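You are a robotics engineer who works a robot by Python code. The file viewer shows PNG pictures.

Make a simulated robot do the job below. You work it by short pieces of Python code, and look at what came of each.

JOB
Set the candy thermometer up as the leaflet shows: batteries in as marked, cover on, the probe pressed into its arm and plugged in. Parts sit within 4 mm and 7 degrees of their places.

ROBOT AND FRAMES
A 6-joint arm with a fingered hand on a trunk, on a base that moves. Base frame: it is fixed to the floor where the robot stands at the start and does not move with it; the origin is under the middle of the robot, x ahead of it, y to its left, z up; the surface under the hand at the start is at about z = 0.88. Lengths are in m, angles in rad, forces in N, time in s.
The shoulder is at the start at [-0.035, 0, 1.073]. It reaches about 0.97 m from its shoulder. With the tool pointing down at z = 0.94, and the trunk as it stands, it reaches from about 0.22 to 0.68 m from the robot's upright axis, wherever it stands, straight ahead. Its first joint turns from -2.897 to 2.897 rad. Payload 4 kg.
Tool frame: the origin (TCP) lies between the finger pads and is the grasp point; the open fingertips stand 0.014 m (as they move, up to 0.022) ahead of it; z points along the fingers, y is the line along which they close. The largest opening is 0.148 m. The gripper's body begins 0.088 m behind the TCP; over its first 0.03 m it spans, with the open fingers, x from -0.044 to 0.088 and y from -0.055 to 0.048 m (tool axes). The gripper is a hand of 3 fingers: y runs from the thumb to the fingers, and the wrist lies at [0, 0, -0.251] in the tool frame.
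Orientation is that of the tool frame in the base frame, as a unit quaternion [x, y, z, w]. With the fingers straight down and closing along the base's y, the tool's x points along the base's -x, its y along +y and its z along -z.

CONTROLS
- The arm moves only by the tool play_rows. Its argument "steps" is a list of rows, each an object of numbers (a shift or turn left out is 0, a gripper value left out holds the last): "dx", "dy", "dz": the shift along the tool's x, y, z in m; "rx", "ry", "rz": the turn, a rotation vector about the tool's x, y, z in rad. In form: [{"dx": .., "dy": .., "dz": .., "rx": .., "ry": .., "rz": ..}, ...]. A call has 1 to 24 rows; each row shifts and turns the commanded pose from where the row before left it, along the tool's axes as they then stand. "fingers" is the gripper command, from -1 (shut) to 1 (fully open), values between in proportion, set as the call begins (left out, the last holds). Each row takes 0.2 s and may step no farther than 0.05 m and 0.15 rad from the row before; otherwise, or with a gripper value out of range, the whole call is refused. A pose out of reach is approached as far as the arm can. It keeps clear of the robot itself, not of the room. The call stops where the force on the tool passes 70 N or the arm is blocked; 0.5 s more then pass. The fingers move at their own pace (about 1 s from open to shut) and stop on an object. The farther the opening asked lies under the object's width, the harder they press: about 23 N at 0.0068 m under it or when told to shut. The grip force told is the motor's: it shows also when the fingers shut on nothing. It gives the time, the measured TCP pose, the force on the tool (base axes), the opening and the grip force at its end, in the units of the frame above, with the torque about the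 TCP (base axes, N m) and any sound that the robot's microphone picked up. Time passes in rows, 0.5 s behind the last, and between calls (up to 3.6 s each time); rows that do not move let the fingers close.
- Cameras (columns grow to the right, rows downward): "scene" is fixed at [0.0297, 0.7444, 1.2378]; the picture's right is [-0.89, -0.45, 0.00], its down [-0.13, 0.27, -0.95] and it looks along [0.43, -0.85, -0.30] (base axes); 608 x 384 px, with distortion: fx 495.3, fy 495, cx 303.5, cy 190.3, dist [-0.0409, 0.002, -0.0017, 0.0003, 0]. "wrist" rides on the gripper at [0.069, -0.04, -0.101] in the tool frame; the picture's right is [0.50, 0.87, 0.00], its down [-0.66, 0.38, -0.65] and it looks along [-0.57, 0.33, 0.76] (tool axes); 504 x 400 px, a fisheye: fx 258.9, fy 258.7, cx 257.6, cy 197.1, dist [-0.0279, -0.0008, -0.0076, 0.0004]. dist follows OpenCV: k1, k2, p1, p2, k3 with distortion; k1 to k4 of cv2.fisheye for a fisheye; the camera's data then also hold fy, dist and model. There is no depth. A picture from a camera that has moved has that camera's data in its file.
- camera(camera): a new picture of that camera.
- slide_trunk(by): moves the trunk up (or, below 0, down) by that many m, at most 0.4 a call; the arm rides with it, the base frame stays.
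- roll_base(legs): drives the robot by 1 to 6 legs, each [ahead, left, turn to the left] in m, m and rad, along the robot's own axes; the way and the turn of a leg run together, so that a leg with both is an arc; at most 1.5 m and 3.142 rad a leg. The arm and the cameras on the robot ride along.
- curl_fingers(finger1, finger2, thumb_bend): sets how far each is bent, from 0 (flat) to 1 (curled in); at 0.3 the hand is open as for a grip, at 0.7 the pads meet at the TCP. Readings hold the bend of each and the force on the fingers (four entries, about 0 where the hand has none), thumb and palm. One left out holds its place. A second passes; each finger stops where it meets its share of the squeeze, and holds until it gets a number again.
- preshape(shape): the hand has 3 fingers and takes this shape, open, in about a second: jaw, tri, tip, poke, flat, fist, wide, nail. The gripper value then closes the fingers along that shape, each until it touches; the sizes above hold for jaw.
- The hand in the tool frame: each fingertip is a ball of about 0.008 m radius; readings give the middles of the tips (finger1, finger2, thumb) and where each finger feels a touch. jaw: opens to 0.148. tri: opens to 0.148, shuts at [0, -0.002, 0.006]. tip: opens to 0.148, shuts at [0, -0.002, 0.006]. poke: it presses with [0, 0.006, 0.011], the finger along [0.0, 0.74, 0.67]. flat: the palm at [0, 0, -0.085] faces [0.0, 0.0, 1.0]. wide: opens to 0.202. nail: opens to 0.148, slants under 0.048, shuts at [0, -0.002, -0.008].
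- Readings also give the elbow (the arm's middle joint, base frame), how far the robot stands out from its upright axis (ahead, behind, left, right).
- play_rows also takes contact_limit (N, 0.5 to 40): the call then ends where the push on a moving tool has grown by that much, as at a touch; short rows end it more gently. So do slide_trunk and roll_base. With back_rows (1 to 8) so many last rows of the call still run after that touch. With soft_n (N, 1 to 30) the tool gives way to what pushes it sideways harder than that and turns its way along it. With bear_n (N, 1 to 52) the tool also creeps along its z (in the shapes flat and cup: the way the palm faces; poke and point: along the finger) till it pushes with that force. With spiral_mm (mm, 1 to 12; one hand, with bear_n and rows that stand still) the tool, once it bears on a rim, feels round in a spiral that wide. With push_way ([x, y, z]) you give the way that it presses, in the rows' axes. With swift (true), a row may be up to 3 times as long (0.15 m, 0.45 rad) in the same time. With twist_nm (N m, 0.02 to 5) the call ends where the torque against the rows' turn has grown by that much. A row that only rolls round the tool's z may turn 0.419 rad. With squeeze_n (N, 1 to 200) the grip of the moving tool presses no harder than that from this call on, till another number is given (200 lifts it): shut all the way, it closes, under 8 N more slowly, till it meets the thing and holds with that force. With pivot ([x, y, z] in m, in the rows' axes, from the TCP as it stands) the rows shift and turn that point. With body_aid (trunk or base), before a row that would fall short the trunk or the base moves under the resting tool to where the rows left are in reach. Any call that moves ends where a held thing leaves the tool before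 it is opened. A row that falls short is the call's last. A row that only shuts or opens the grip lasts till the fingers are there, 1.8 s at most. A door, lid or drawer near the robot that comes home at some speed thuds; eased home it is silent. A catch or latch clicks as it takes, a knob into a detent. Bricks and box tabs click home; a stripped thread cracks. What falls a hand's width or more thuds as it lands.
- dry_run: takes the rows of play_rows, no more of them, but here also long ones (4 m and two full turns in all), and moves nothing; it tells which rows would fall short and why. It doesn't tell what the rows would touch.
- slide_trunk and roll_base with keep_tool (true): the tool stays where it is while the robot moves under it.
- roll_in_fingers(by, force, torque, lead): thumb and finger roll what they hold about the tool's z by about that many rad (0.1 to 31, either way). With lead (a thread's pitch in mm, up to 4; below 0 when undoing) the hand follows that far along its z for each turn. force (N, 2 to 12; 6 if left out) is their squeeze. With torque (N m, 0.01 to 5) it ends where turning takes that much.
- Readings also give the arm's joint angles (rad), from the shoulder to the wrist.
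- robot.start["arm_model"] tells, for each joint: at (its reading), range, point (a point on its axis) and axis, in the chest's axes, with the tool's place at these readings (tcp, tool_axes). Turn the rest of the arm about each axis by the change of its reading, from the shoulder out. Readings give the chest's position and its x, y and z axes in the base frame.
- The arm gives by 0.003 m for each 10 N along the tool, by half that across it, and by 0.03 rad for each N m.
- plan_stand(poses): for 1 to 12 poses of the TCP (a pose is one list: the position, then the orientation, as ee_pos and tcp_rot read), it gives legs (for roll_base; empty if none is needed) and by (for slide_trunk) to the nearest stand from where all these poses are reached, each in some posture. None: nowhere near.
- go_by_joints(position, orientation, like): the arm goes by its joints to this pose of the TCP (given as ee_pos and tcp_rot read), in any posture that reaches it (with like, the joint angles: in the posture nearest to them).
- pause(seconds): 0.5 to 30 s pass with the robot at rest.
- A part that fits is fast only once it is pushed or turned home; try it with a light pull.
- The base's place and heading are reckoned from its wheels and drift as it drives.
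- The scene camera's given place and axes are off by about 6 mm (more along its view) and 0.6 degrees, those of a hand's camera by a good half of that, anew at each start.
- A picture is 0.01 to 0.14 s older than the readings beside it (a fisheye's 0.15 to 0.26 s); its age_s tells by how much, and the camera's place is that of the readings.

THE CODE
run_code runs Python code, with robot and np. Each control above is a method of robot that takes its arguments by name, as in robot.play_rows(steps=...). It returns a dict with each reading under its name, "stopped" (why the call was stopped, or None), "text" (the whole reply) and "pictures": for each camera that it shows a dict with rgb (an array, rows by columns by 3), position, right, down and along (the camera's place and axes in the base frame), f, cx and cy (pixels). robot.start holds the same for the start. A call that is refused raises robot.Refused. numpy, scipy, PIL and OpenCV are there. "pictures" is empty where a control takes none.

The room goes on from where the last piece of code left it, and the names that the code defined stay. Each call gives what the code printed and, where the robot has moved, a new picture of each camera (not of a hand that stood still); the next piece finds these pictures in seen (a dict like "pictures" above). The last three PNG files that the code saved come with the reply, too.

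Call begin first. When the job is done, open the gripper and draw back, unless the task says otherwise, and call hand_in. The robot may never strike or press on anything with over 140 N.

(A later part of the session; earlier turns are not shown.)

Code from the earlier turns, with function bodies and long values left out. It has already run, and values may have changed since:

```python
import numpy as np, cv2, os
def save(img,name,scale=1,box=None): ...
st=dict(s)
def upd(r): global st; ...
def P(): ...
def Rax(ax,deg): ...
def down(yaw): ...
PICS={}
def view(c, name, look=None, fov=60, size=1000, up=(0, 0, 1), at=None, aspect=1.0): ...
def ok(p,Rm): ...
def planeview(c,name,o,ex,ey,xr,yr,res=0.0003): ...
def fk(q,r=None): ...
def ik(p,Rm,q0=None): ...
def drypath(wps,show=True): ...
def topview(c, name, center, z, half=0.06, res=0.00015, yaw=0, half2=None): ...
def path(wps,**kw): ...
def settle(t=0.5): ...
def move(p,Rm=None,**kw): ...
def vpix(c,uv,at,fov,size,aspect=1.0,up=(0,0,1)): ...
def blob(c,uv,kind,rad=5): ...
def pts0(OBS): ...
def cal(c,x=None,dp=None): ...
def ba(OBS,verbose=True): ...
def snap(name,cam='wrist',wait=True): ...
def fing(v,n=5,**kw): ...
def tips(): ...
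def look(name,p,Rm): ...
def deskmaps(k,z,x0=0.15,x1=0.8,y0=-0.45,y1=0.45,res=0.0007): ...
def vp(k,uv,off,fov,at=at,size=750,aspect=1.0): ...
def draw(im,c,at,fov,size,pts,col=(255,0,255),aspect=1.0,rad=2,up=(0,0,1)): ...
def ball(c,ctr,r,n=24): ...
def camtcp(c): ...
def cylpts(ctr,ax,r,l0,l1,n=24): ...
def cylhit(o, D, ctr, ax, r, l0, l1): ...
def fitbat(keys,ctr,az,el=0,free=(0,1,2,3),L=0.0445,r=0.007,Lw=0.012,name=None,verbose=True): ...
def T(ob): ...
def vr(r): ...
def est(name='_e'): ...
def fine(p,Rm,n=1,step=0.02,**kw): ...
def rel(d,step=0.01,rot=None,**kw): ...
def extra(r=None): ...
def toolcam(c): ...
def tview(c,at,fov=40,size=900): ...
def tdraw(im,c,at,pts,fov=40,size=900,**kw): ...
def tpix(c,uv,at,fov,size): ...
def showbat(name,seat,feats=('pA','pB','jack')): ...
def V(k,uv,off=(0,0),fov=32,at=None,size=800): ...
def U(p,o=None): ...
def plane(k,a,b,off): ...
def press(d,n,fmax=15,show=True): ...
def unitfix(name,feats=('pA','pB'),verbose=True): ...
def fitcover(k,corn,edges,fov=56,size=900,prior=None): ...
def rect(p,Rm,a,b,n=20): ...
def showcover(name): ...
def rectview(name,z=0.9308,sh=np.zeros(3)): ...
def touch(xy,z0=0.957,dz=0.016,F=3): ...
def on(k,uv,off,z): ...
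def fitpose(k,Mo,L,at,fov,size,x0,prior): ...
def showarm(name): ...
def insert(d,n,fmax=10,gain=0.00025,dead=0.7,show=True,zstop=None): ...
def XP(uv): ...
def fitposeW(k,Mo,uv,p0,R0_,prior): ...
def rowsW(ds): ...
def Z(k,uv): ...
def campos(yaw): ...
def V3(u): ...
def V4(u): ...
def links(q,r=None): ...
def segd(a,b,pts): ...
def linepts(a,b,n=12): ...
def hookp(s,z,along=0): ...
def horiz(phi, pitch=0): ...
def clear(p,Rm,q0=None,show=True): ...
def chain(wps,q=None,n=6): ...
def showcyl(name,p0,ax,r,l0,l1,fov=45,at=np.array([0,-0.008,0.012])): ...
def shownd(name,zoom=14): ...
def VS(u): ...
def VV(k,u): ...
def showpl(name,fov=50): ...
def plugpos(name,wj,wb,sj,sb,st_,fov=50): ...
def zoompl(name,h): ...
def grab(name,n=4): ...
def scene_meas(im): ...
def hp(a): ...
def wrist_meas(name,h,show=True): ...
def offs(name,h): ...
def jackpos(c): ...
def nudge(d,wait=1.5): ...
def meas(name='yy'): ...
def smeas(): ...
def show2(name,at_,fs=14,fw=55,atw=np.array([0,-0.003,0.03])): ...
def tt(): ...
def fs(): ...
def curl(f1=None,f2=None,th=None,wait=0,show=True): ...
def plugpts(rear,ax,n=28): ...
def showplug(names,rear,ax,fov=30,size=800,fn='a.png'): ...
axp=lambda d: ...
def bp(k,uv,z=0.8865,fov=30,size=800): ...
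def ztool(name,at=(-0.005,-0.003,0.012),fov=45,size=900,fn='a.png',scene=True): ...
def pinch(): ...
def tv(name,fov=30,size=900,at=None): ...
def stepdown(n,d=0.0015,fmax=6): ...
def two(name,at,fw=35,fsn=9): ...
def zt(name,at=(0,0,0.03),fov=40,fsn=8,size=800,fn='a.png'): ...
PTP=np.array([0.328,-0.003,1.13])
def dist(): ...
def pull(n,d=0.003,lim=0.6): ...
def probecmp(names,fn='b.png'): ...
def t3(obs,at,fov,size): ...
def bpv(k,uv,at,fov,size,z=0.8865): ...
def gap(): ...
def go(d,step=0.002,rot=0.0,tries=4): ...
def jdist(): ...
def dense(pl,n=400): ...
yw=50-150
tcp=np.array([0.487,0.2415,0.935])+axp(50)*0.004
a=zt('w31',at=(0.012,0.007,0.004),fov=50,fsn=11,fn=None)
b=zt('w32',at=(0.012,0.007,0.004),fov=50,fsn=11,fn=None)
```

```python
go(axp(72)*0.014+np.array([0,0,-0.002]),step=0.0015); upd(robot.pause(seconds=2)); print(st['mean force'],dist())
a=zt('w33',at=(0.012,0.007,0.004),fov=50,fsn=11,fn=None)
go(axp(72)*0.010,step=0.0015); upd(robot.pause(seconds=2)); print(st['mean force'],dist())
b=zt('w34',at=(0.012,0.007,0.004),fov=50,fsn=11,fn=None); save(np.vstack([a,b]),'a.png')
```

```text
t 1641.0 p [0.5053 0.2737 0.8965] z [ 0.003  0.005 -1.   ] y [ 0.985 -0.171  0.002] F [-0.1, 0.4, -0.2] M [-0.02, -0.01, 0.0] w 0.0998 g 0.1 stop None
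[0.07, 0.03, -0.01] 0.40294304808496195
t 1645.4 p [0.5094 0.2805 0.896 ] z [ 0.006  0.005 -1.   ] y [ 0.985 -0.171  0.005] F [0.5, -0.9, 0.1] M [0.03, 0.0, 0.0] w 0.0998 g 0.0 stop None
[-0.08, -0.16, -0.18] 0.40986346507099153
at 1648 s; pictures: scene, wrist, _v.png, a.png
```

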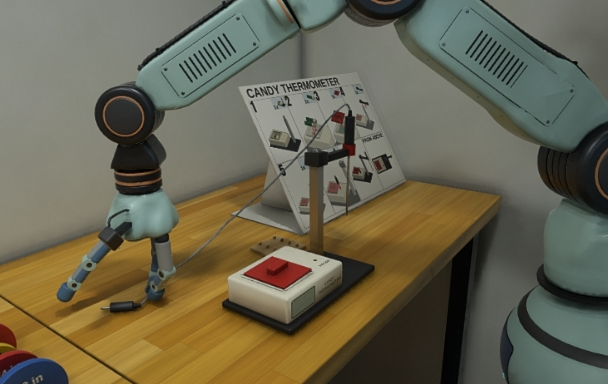

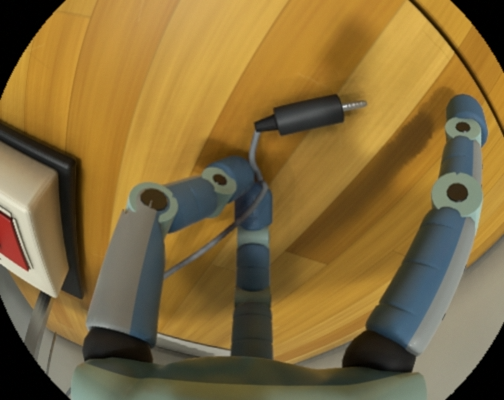

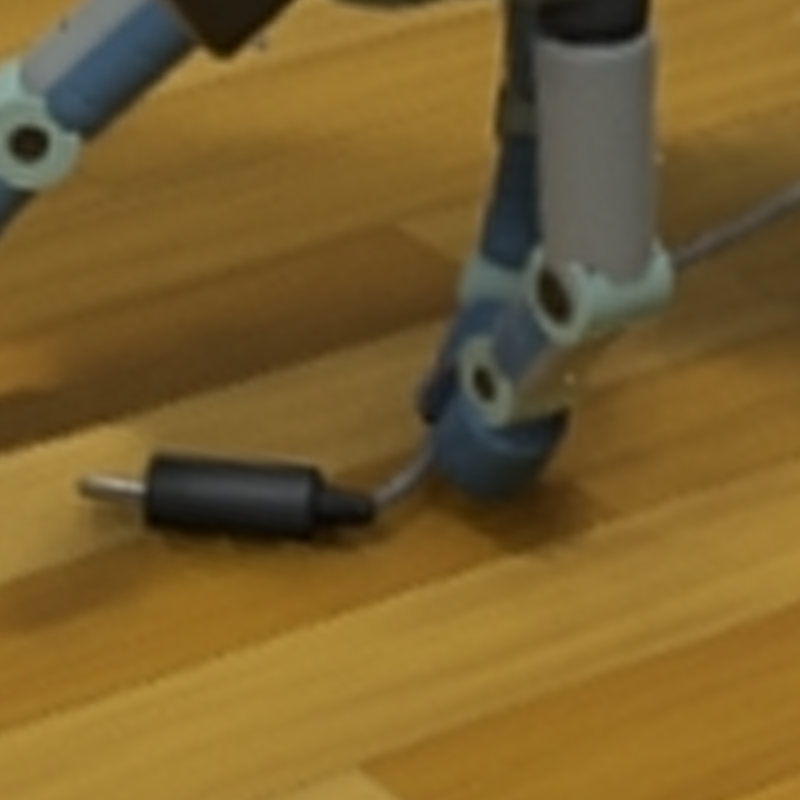

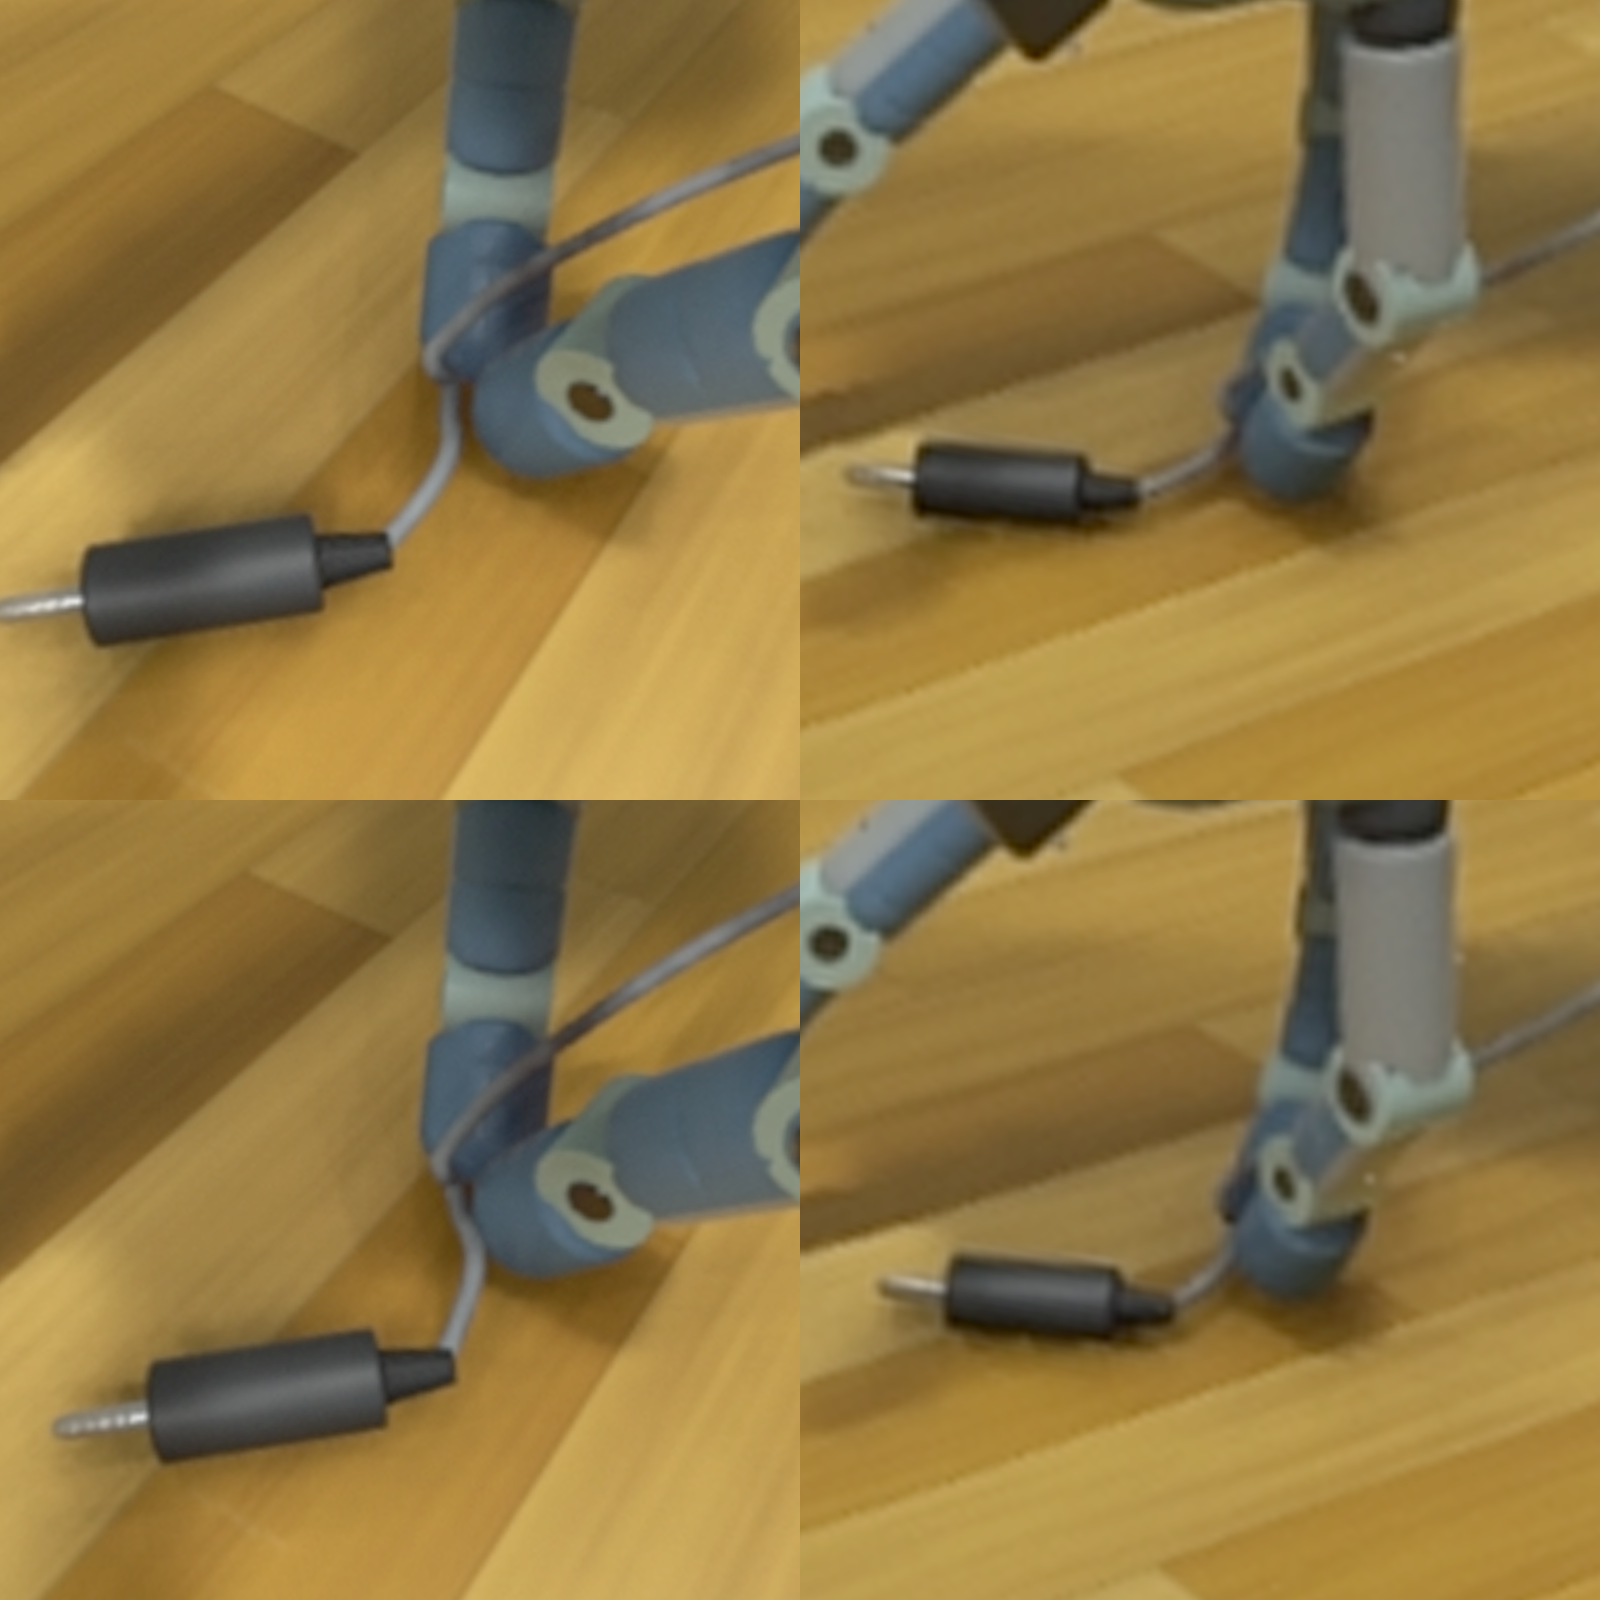

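```python
for i in range(4):
    go(axp(62)*0.004,step=0.0015); upd(robot.pause(seconds=3)); F=np.array(st['mean force']); w=(PTP-P())/dist(); h=w.copy(); h[2]=0; h/=np.linalg.norm(h); print(dist(),F,F@h)
    if F@h>0.33: break
b=zt('w35',at=(0.012,0.007,0.004),fov=50,fsn=11)
```

```text
t 1648.7 p [0.5122 0.2858 0.8981] z [ 0.003  0.005 -1.   ] y [ 0.985 -0.171  0.002] F [0.6, -0.2, 0.2] M [0.0, 0.0, 0.02] w 0.0997 g 0.1 stop None
0.41365769665267915 [-0.27 -0.07  0.18] 0.2042084843351484
t 1652.7 p [0.5129 0.288  0.8962] z [ 0.003  0.005 -1.   ] y [ 0.985 -0.171  0.002] F [0.4, -0.1, -0.6] M [0.04, 0.03, 0.0] w 0.0997 g 0.1 stop None
0.41661545818656315 [-0.34 -0.1   0.19] 0.2668000720360292
t 1656.5 p [0.513  0.2919 0.8966] z [ 0.003  0.005 -1.   ] y [ 0.985 -0.171  0.002] F [0.1, -0.7, 0.3] M [0.03, 0.0, -0.03] w 0.0997 g 0.1 stop None
0.4191144354469313 [-0.13 -0.43  0.13] 0.4333126664454408
at 1660 s; pictures: scene, wrist, _v.png, a.png
```

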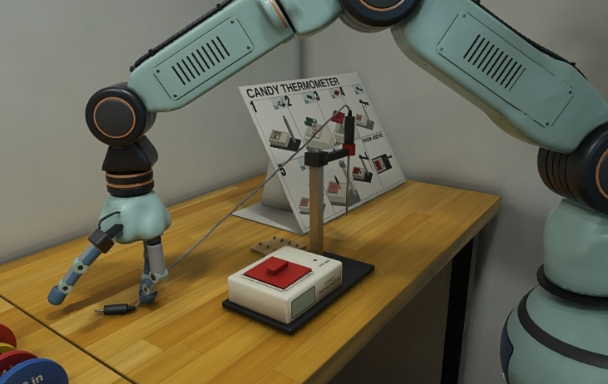

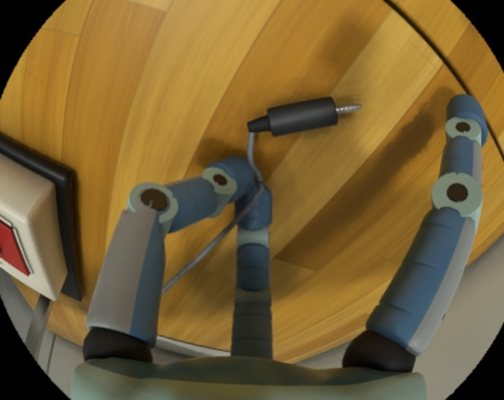

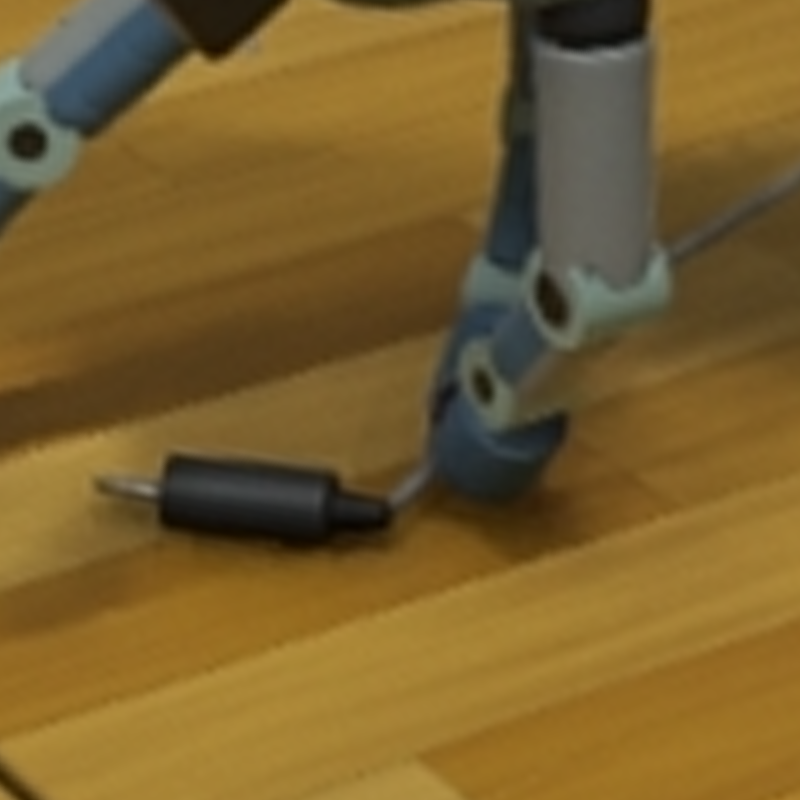

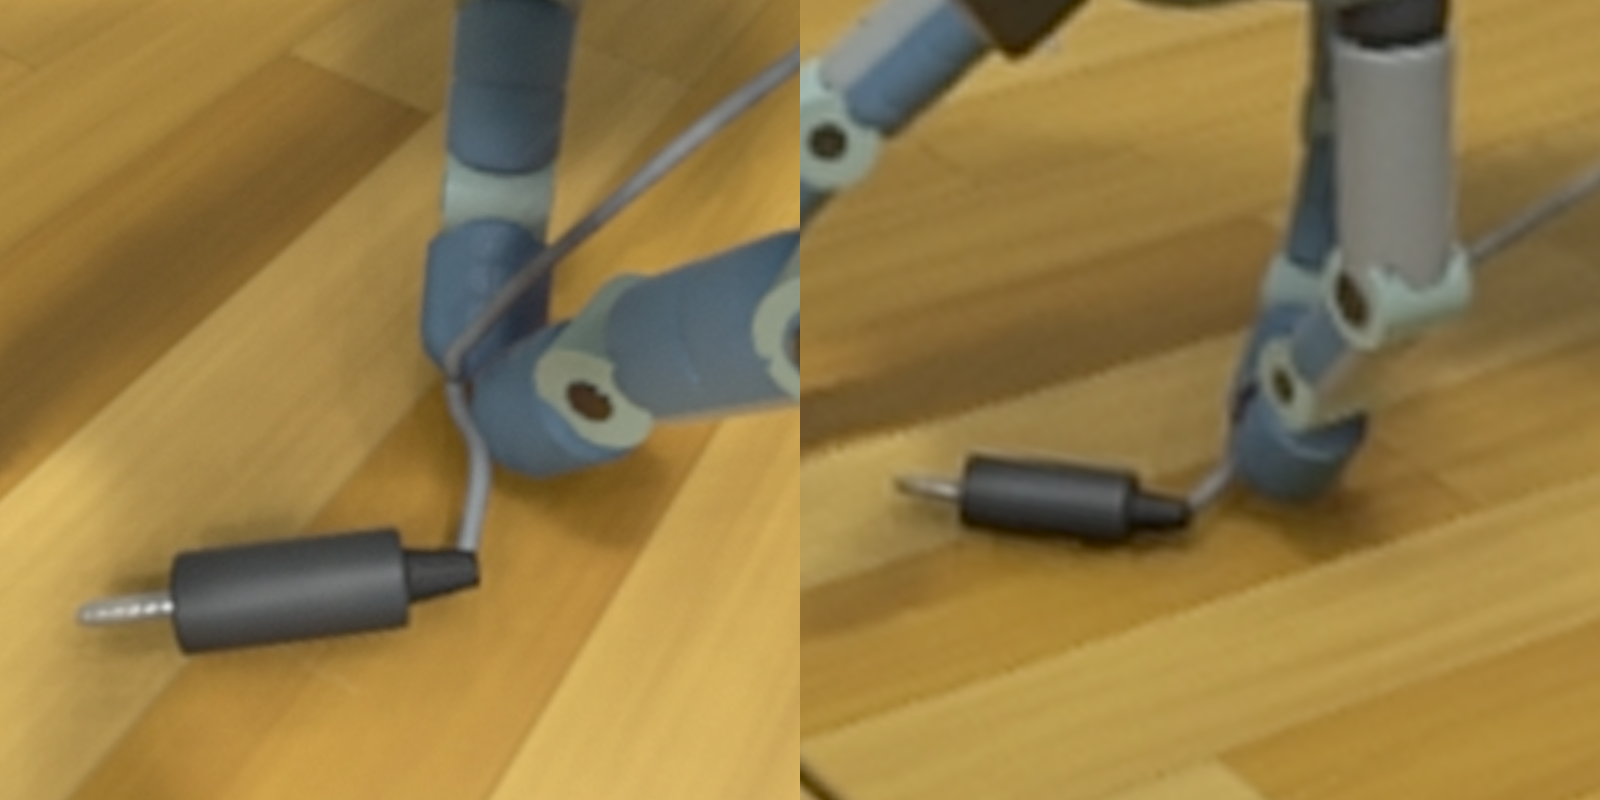

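```python
go(-axp(58)*0.016,step=0.002)
upd(robot.play_rows(steps=[{}],squeeze_n=6))
curl(f2=0.66,th=0.66,wait=2.5)
upd(robot.play_rows(steps=[{}],squeeze_n=200))
curl(f2=0.56,th=0.56,wait=0.5)
rel([0.004,0.012,0.040],step=0.004)
curl(f1=0.5,f2=0.5,th=0.5,wait=0.5)
move(np.array([0.512,0.312,0.94]),down(-120),step=0.01)
C0=np.array([0.512,0.312,0.887]); snap('c8')
im=np.array(view(cal(PICS['c8']),'_v.png',at=C0,fov=45,size=900)); save((255*(im/255.)**0.75).astype(np.uint8),'a.png')
```

```text
stop: stopped in row 4: the held thing left the tool; the commanded pose is now the measured one [0.1, 0.0, 0.0, 0.1, 0.0, 0.0]
t 1662.8 p [0.5044 0.2787 0.8956] z [ 0.006  0.005 -1.   ] y [ 0.985 -0.171  0.005] F [0.9, -0.3, -0.3] M [-0.01, 0.0, 0.0] w 0.0997 g 0.0 stop None
bend [0.05, 0.67, 0.66] ff [0.0, 0.0, 0.0, 0.1, 0.0, 0.0] tips [[94.7, 55.6, -10.7], [-12.6, 7.5, 4.6], [0.3, -15.4, 6.3]] rho [109.8  14.7  15.4]
bend [0.05, 0.56, 0.56] ff [0.0, 0.0, 0.0, 0.1, 0.0, 0.0] tips [[94.7, 55.6, -10.7], [-30.0, 17.2, 5.9], [0.5, -34.4, 4.9]] rho [109.8  34.6  34.4]
t 1671.2 p [0.5077 0.2937 0.9368] z [ 0.006  0.005 -1.   ] y [ 0.985 -0.171  0.005] F [0.1, 0.2, 0.7] M [-0.01, 0.02, 0.02] w 0.1157 g 0.1 stop None
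bend [0.46, 0.5, 0.5] ff [0.1, 0.0, 0.0, 0.0, 0.0, 0.0] tips [[45.4, 25.6, 8.0], [-39.8, 21.9, 5.5], [-0.2, -45.1, 6.5]] rho [52.1 45.4 45.1]
t 1674.1 p [0.5126 0.3106 0.9393] z [ 0.005  0.003 -1.   ] y [ 0.867 -0.498  0.003] F [0.2, 0.1, -0.1] M [0.02, 0.02, 0.01] w 0.0633 g 0.1 stop None
at 1675 s; pictures: scene, wrist, _v.png, a.png
```

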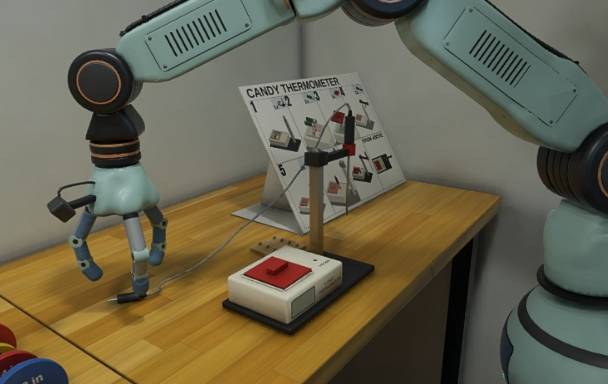

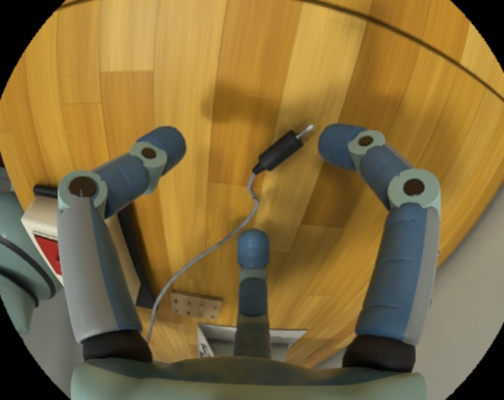

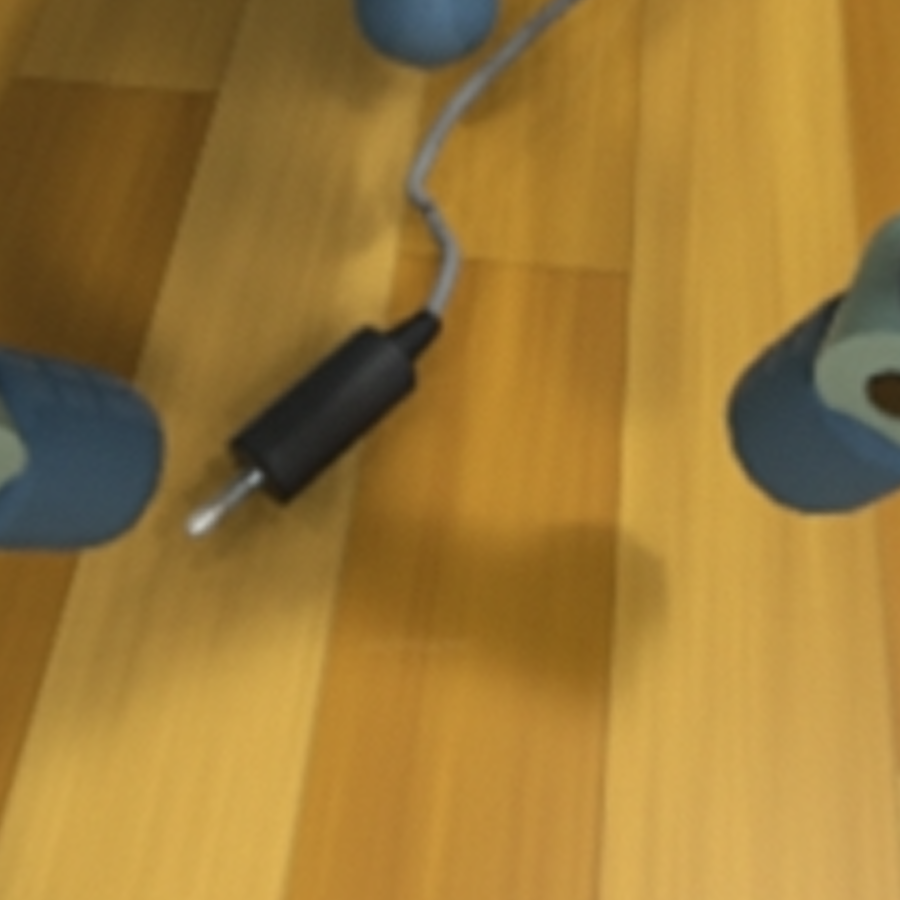

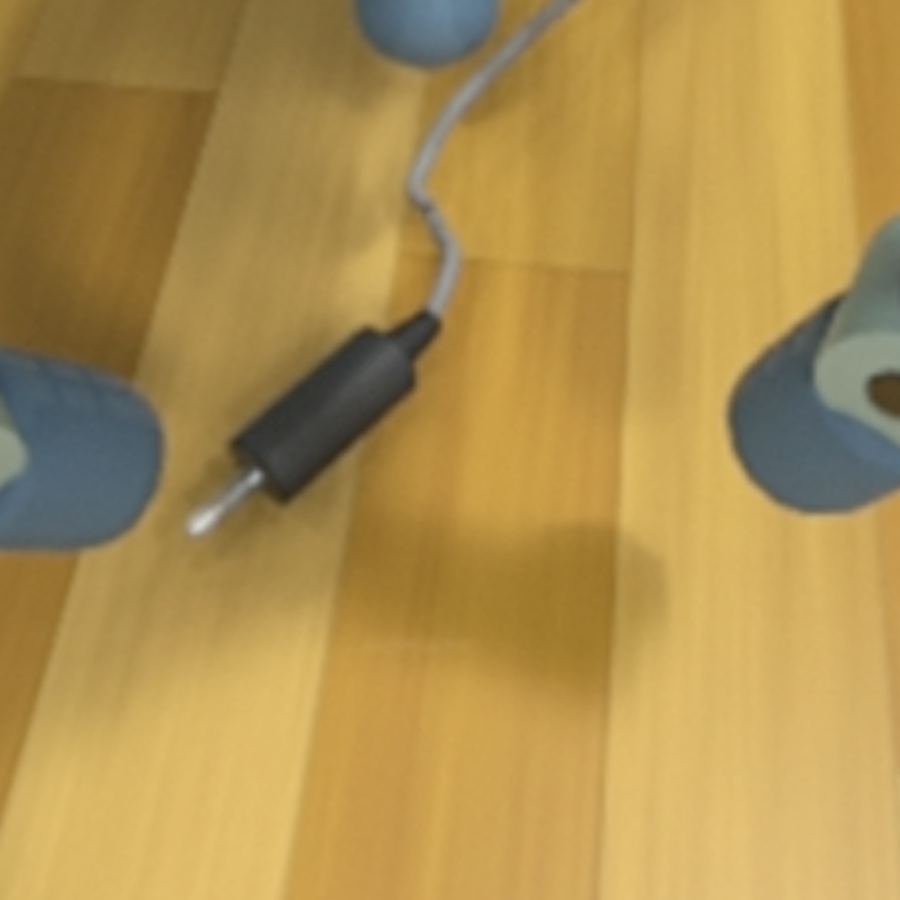

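```python
q=np.array([bpv('c8',u,C0,45,900,0.887) for u in [(190,532),(260,473),(434,318)]]); print(q,np.linalg.norm(np.diff(q,axis=0),axis=1))
psi=np.degrees(np.arctan2(*(q[0]-q[2])[[1,0]])); PR=q[1]-axp(psi)*0.030; print(psi,PR)
yw=psi+150-360
tcp=PR+axp(psi)*(0.007-0.00835); tcp[2]=0.935
move(tcp,down(yw),step=0.01)
curl(f1=0.59,f2=0.48,th=0.59,wait=0.5)
tcp[2]=0.907; fine(tcp,down(yw),n=2,step=0.004)
snap('w40'); showplug(['w40'],PR,axp(psi),fov=40)
```

```text
[[0.5521 0.3243 0.887 ]
 [0.5419 0.3147 0.887 ]
 [0.5136 0.2866 0.887 ]] [0.014  0.0399]
44.34669873247505 [0.5204 0.2937 0.887 ]
t 1676.8 p [0.5206 0.2923 0.9347] z [-0.     0.002 -1.   ] y [ 0.24  -0.971 -0.002] F [-0.1, 0.0, -0.1] M [-0.01, 0.01, -0.01] w 0.0633 g 0.0 stop None
bend [0.59, 0.48, 0.59] ff [0.0, 0.0, 0.1, 0.1, 0.1, 0.1] tips [[24.3, 14.7, 6.0], [-41.5, 24.0, 6.2], [0.2, -27.5, 6.5]] rho [28.4 47.9 27.5]
est [0.5197 0.2935 0.9063] err [ 0.0002  0.0007 -0.0007] rot err deg [0.04 0.13 0.25] F [0.7, 0.2, 0.3]
at 1683 s; pictures: scene, wrist, _v.png, a.png
```

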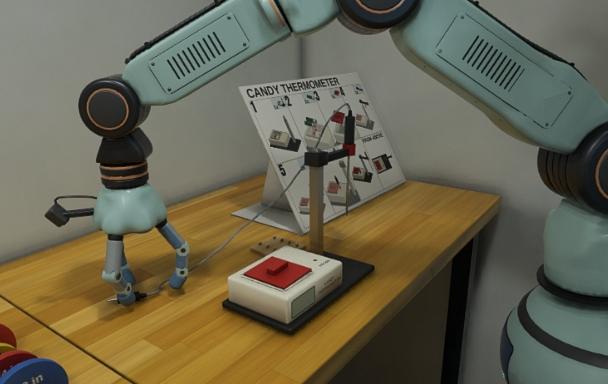

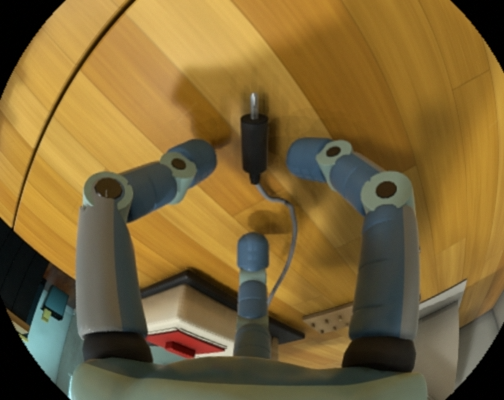

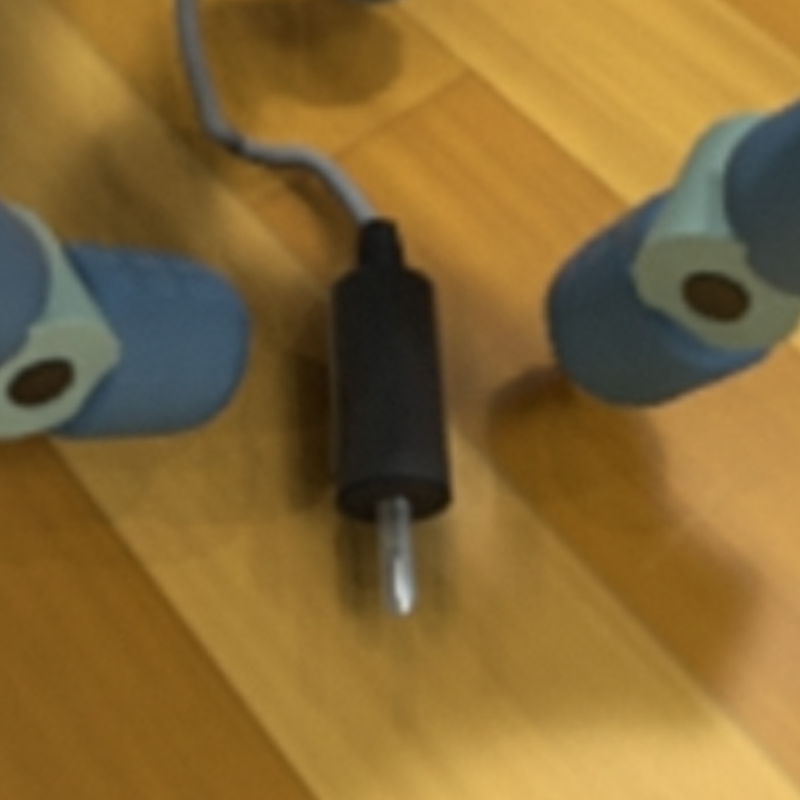

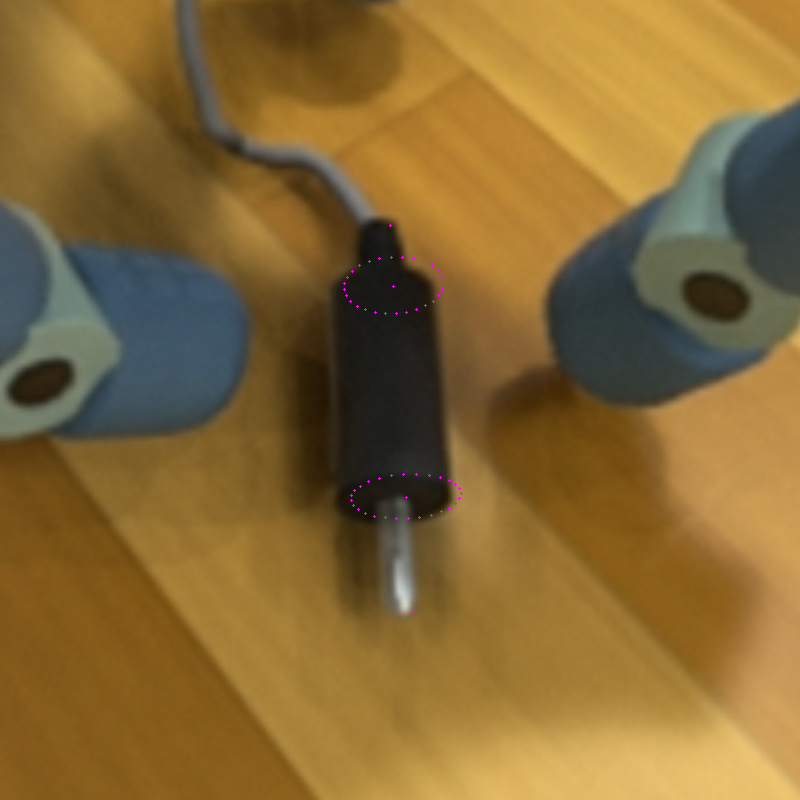

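```python
def pinch():
    t=tt(); return (t[0]+t[2])/2
def gap():
    t=tt(); return np.linalg.norm(t[0]-t[2])*1000
tcp=tcp+axp(psi-90)*0.0015
axl=np.cross(axp(psi),[0,0,1.])
Rp=Rax(axl,-2.5)@down(yw); print(Rp[:,2], (Rp@np.array([-0.0415,0.024,0.006]))[2])
tcp[2]=0.898; fine(tcp,Rp,n=2,step=0.002)
for i in range(8):
    rel([0,0,-0.0008],step=0.0008); settle(0.5); ff=st['finger forces']; print(ff,st['mean force'])
    if max(ff[0],ff[1],ff[4])>1.0: break
for b in [0.62,0.645,0.655]:
    curl(f1=b,th=b,wait=0.5); print(st['mean force'],P()[2],gap())
zt('w41',at=(0.009,-0.005,0.008),fov=36,fsn=9);
```

```text
[-0.0312 -0.0305 -0.999 ] -0.0039031735325374736
est [0.5208 0.2909 0.8973] err [ 0.0003 -0.0008 -0.0007] rot err deg [0.23 0.12 0.01] F [0.1, 0.5, -0.9]
t 1686.2 p [0.5201 0.2892 0.8975] z [-0.035 -0.029 -0.999] y [ 0.248 -0.968  0.019] F [0.1, 0.3, -0.3] M [0.02, 0.04, 0.02] w 0.0343 g 0.1 stop None
[0.1, 0.0, 0.0, 0.0, 0.0, 0.0] [0.21, 0.18, 0.03]
t 1687.2 p [0.5208 0.2899 0.8961] z [-0.035 -0.029 -0.999] y [ 0.248 -0.968  0.019] F [-0.2, -0.2, 0.6] M [0.01, 0.02, -0.03] w 0.0343 g 0.0 stop None
[0.0, 0.1, 0.0, 0.0, 0.0, 0.0] [0.09, -0.15, 0.42]
t 1688.2 p [0.521  0.29   0.8962] z [-0.035 -0.029 -0.999] y [ 0.248 -0.968  0.019] F [-0.2, 0.3, 0.4] M [0.01, 0.02, 0.02] w 0.0343 g 0.1 stop None
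[0.1, 0.1, 0.0, 0.0, 0.0, 0.1] [-0.26, 0.28, -0.19]
t 1689.4 p [0.5209 0.2903 0.8956] z [-0.033 -0.024 -0.999] y [ 0.246 -0.969  0.015] F [0.5, -0.9, 1.8] M [-0.04, -0.1, 0.01] w 0.034 g 1.0 stop None
[2.3, 0.0, 0.0, 0.0, 0.0, 0.0] [0.01, -0.67, 1.93]
bend [0.62, 0.48, 0.61] ff [1.8, 0.0, 0.1, 0.1, 0.0, 0.0] tips [[18.7, 11.0, 6.0], [-41.5, 24.0, 6.2], [-0.1, -24.3, 5.0]] rho [21.7 47.9 24.3]
[0.33, -0.26, 2.1] 0.8961 40.00662445145804
bend [0.64, 0.48, 0.64] ff [0.4, 0.0, 0.1, 0.1, 1.2, 0.1] tips [[16.2, 9.0, 6.2], [-41.5, 24.0, 6.2], [0.0, -20.0, 6.3]] rho [18.5 47.9 20. ]
[0.19, -1.04, 1.98] 0.8962 33.2182178931983
bend [0.65, 0.48, 0.66] ff [2.7, 0.1, 0.0, 0.0, 0.3, 0.0] tips [[15.0, 8.0, 6.3], [-41.5, 24.0, 6.2], [-0.1, -15.5, 6.3]] rho [17.  47.9 15.5]
[0.37, 0.37, 1.74] 0.8967 27.933134446388216
at 1696 s; pictures: scene, wrist, _v.png, a.png
```

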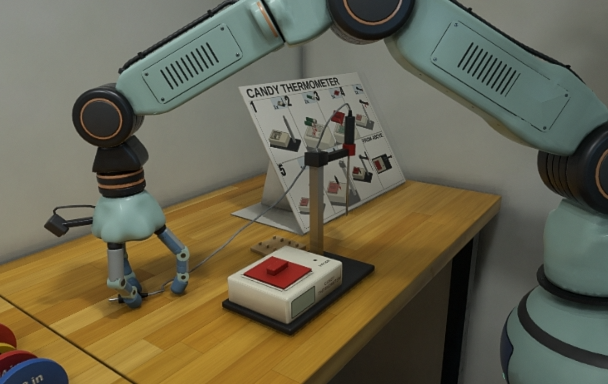

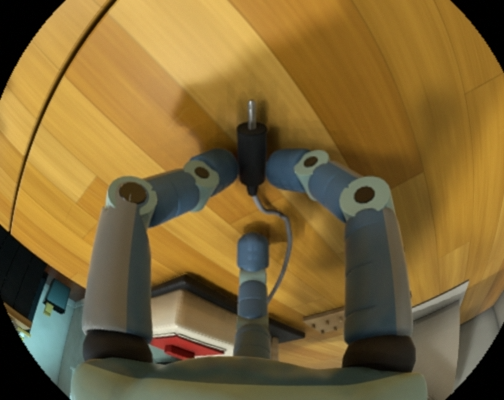

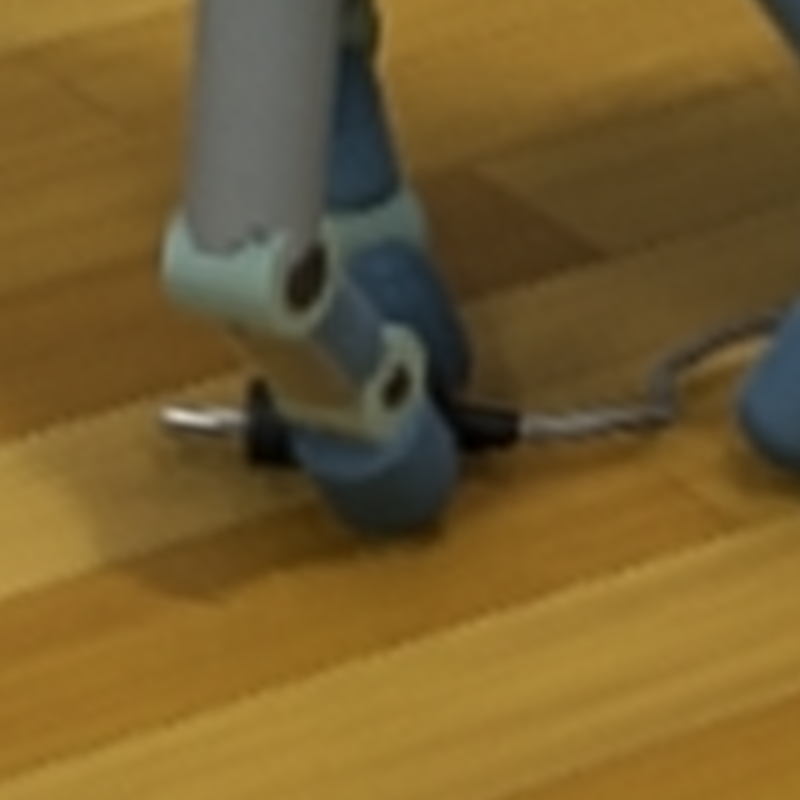

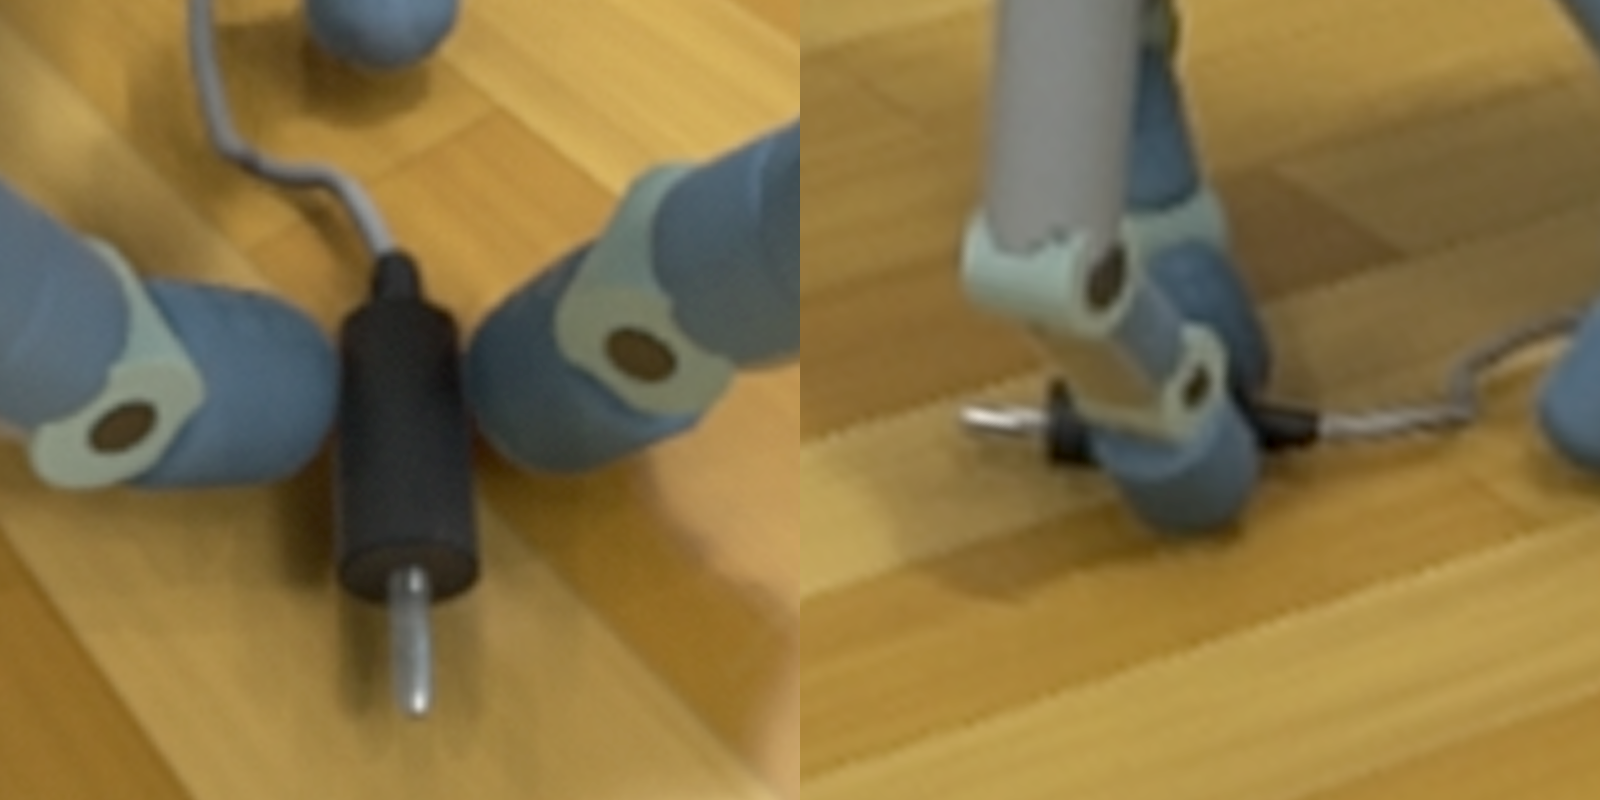

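```python
curl(f1=0.665,th=0.665,wait=0.5); print(st['mean force'],P()[2],gap())
go([0,0,0.003],step=0.001); settle(0.5); fs(); print(gap())
```

```text
bend [0.65, 0.48, 0.69] ff [7.9, 0.1, 0.0, 0.0, 3.0, 0.0] tips [[13.3, 8.9, 8.6], [-41.5, 24.0, 6.2], [-0.4, -11.7, 7.0]] rho [16.  47.9 11.7]
[-0.05, 0.72, 4.15] 0.8967 24.79132912935488
t 1699.2 p [0.5197 0.2903 0.8964] z [-0.031 -0.026 -0.999] y [ 0.248 -0.969  0.018] F [-0.7, -0.2, 0.3] M [0.0, -0.01, 0.0] w 0.0125 g 0.1 stop None
bend [0.66, 0.48, 0.65] ff [1.2, 0.1, 0.1, 0.0, 1.1, 0.0] tips [[13.1, 7.1, 5.1], [-41.5, 24.0, 6.2], [0.3, -15.1, 4.9]] rho [14.9 47.9 15.1]
25.626548733686324
at 1700 s; pictures: scene, wrist
```

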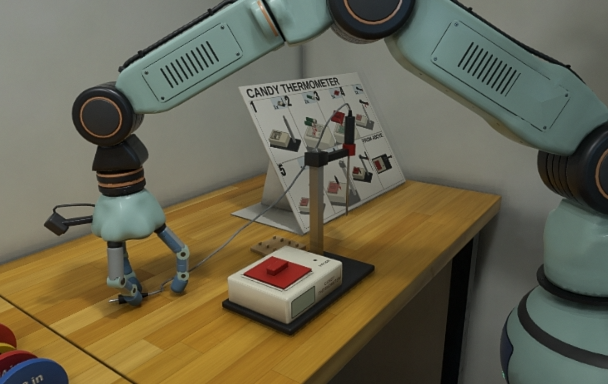

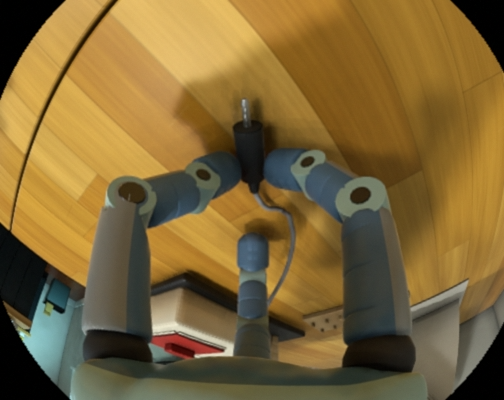

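```python
go([0,0,0.008],step=0.001); settle(1); fs(); print(gap())
zt('w42',at=(0.009,-0.005,0.012),fov=36,fsn=9);
```

```text
stop: stopped in row 6: the held thing left the tool; the commanded pose is now the measured one [0.3, 0.0, 0.1, 0.1, 0.4, 0.0]
t 1702.3 p [0.5195 0.2904 0.9018] z [-0.031 -0.026 -0.999] y [ 0.248 -0.969  0.018] F [-0.7, 0.7, 0.1] M [0.02, 0.02, -0.03] w 0.0074 g 0.1 stop None
bend [0.66, 0.48, 0.68] ff [0.0, 0.0, 0.1, 0.1, 0.0, 0.0] tips [[11.8, 7.7, 6.4], [-41.5, 24.0, 6.2], [0.0, -10.6, 4.6]] rho [14.1 47.9 10.6]
21.84879859397308
at 1704 s; pictures: scene, wrist, _v.png, a.png
```

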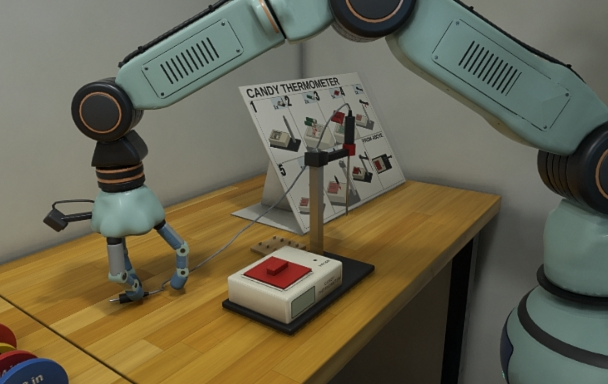

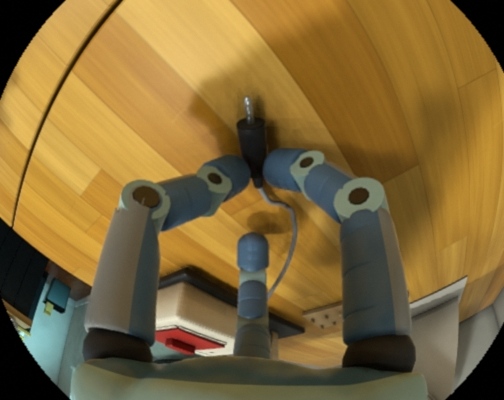

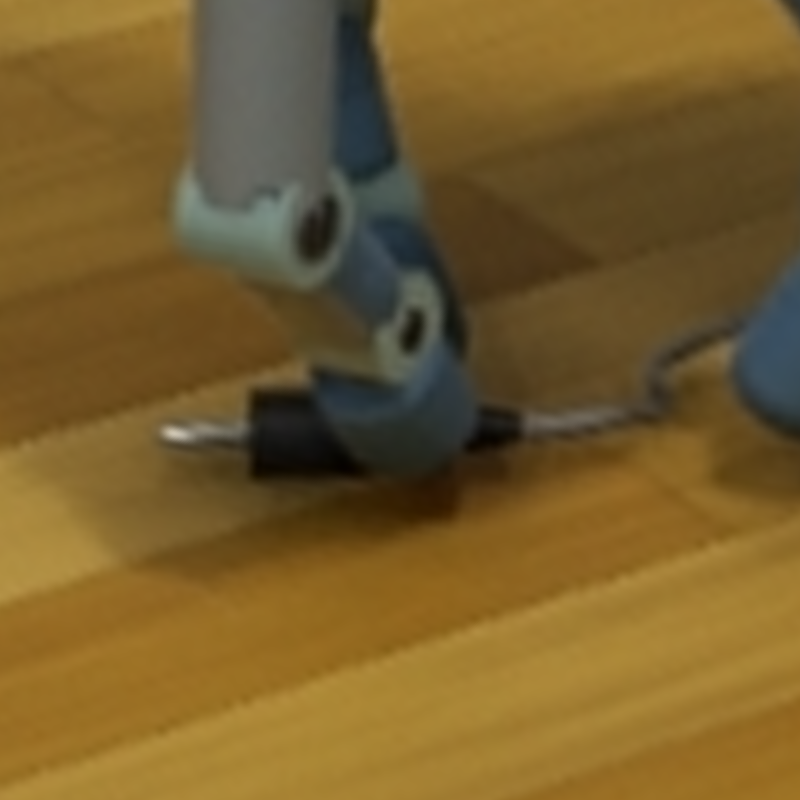

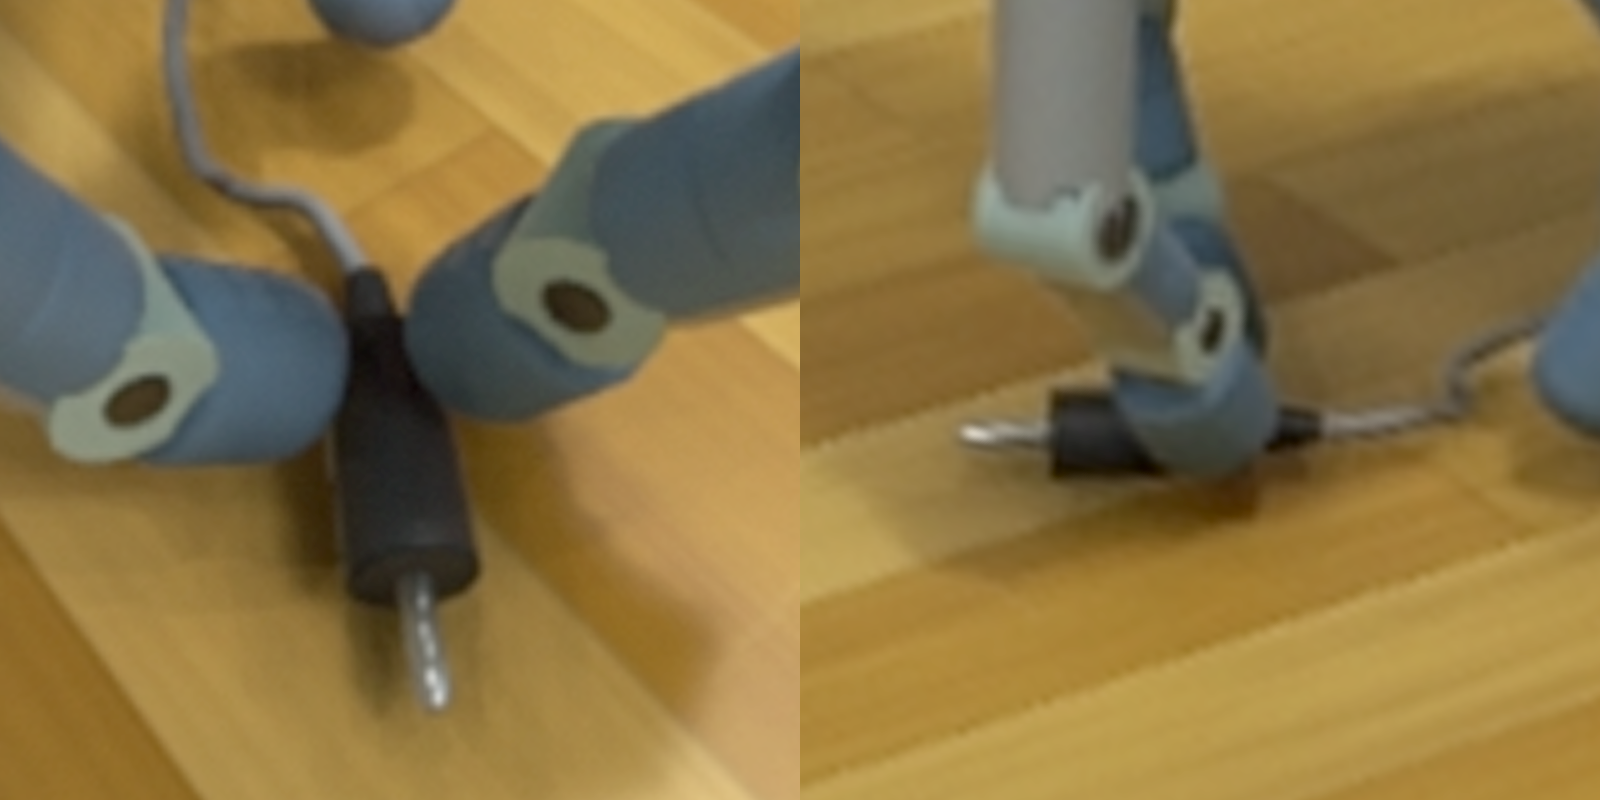

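```python
curl(f1=0.60,th=0.60,wait=0.5)
rel([0,0,0.004],step=0.002)
snap('w43'); showplug(['w43'],PR,axp(psi),fov=40)
```

```text
bend [0.6, 0.48, 0.6] ff [0.0, 0.1, 0.0, 0.0, 0.0, 0.0] tips [[22.8, 12.7, 5.7], [-41.5, 24.0, 6.2], [-0.2, -27.2, 5.9]] rho [26.1 47.9 27.2]
t 1706.1 p [0.5204 0.2896 0.9079] z [-0.031 -0.026 -0.999] y [ 0.248 -0.969  0.018] F [-0.1, 0.2, 0.2] M [0.02, -0.02, -0.01] w 0.0313 g 0.0 stop None
at 1707 s; pictures: scene, wrist, _v.png, a.png
```

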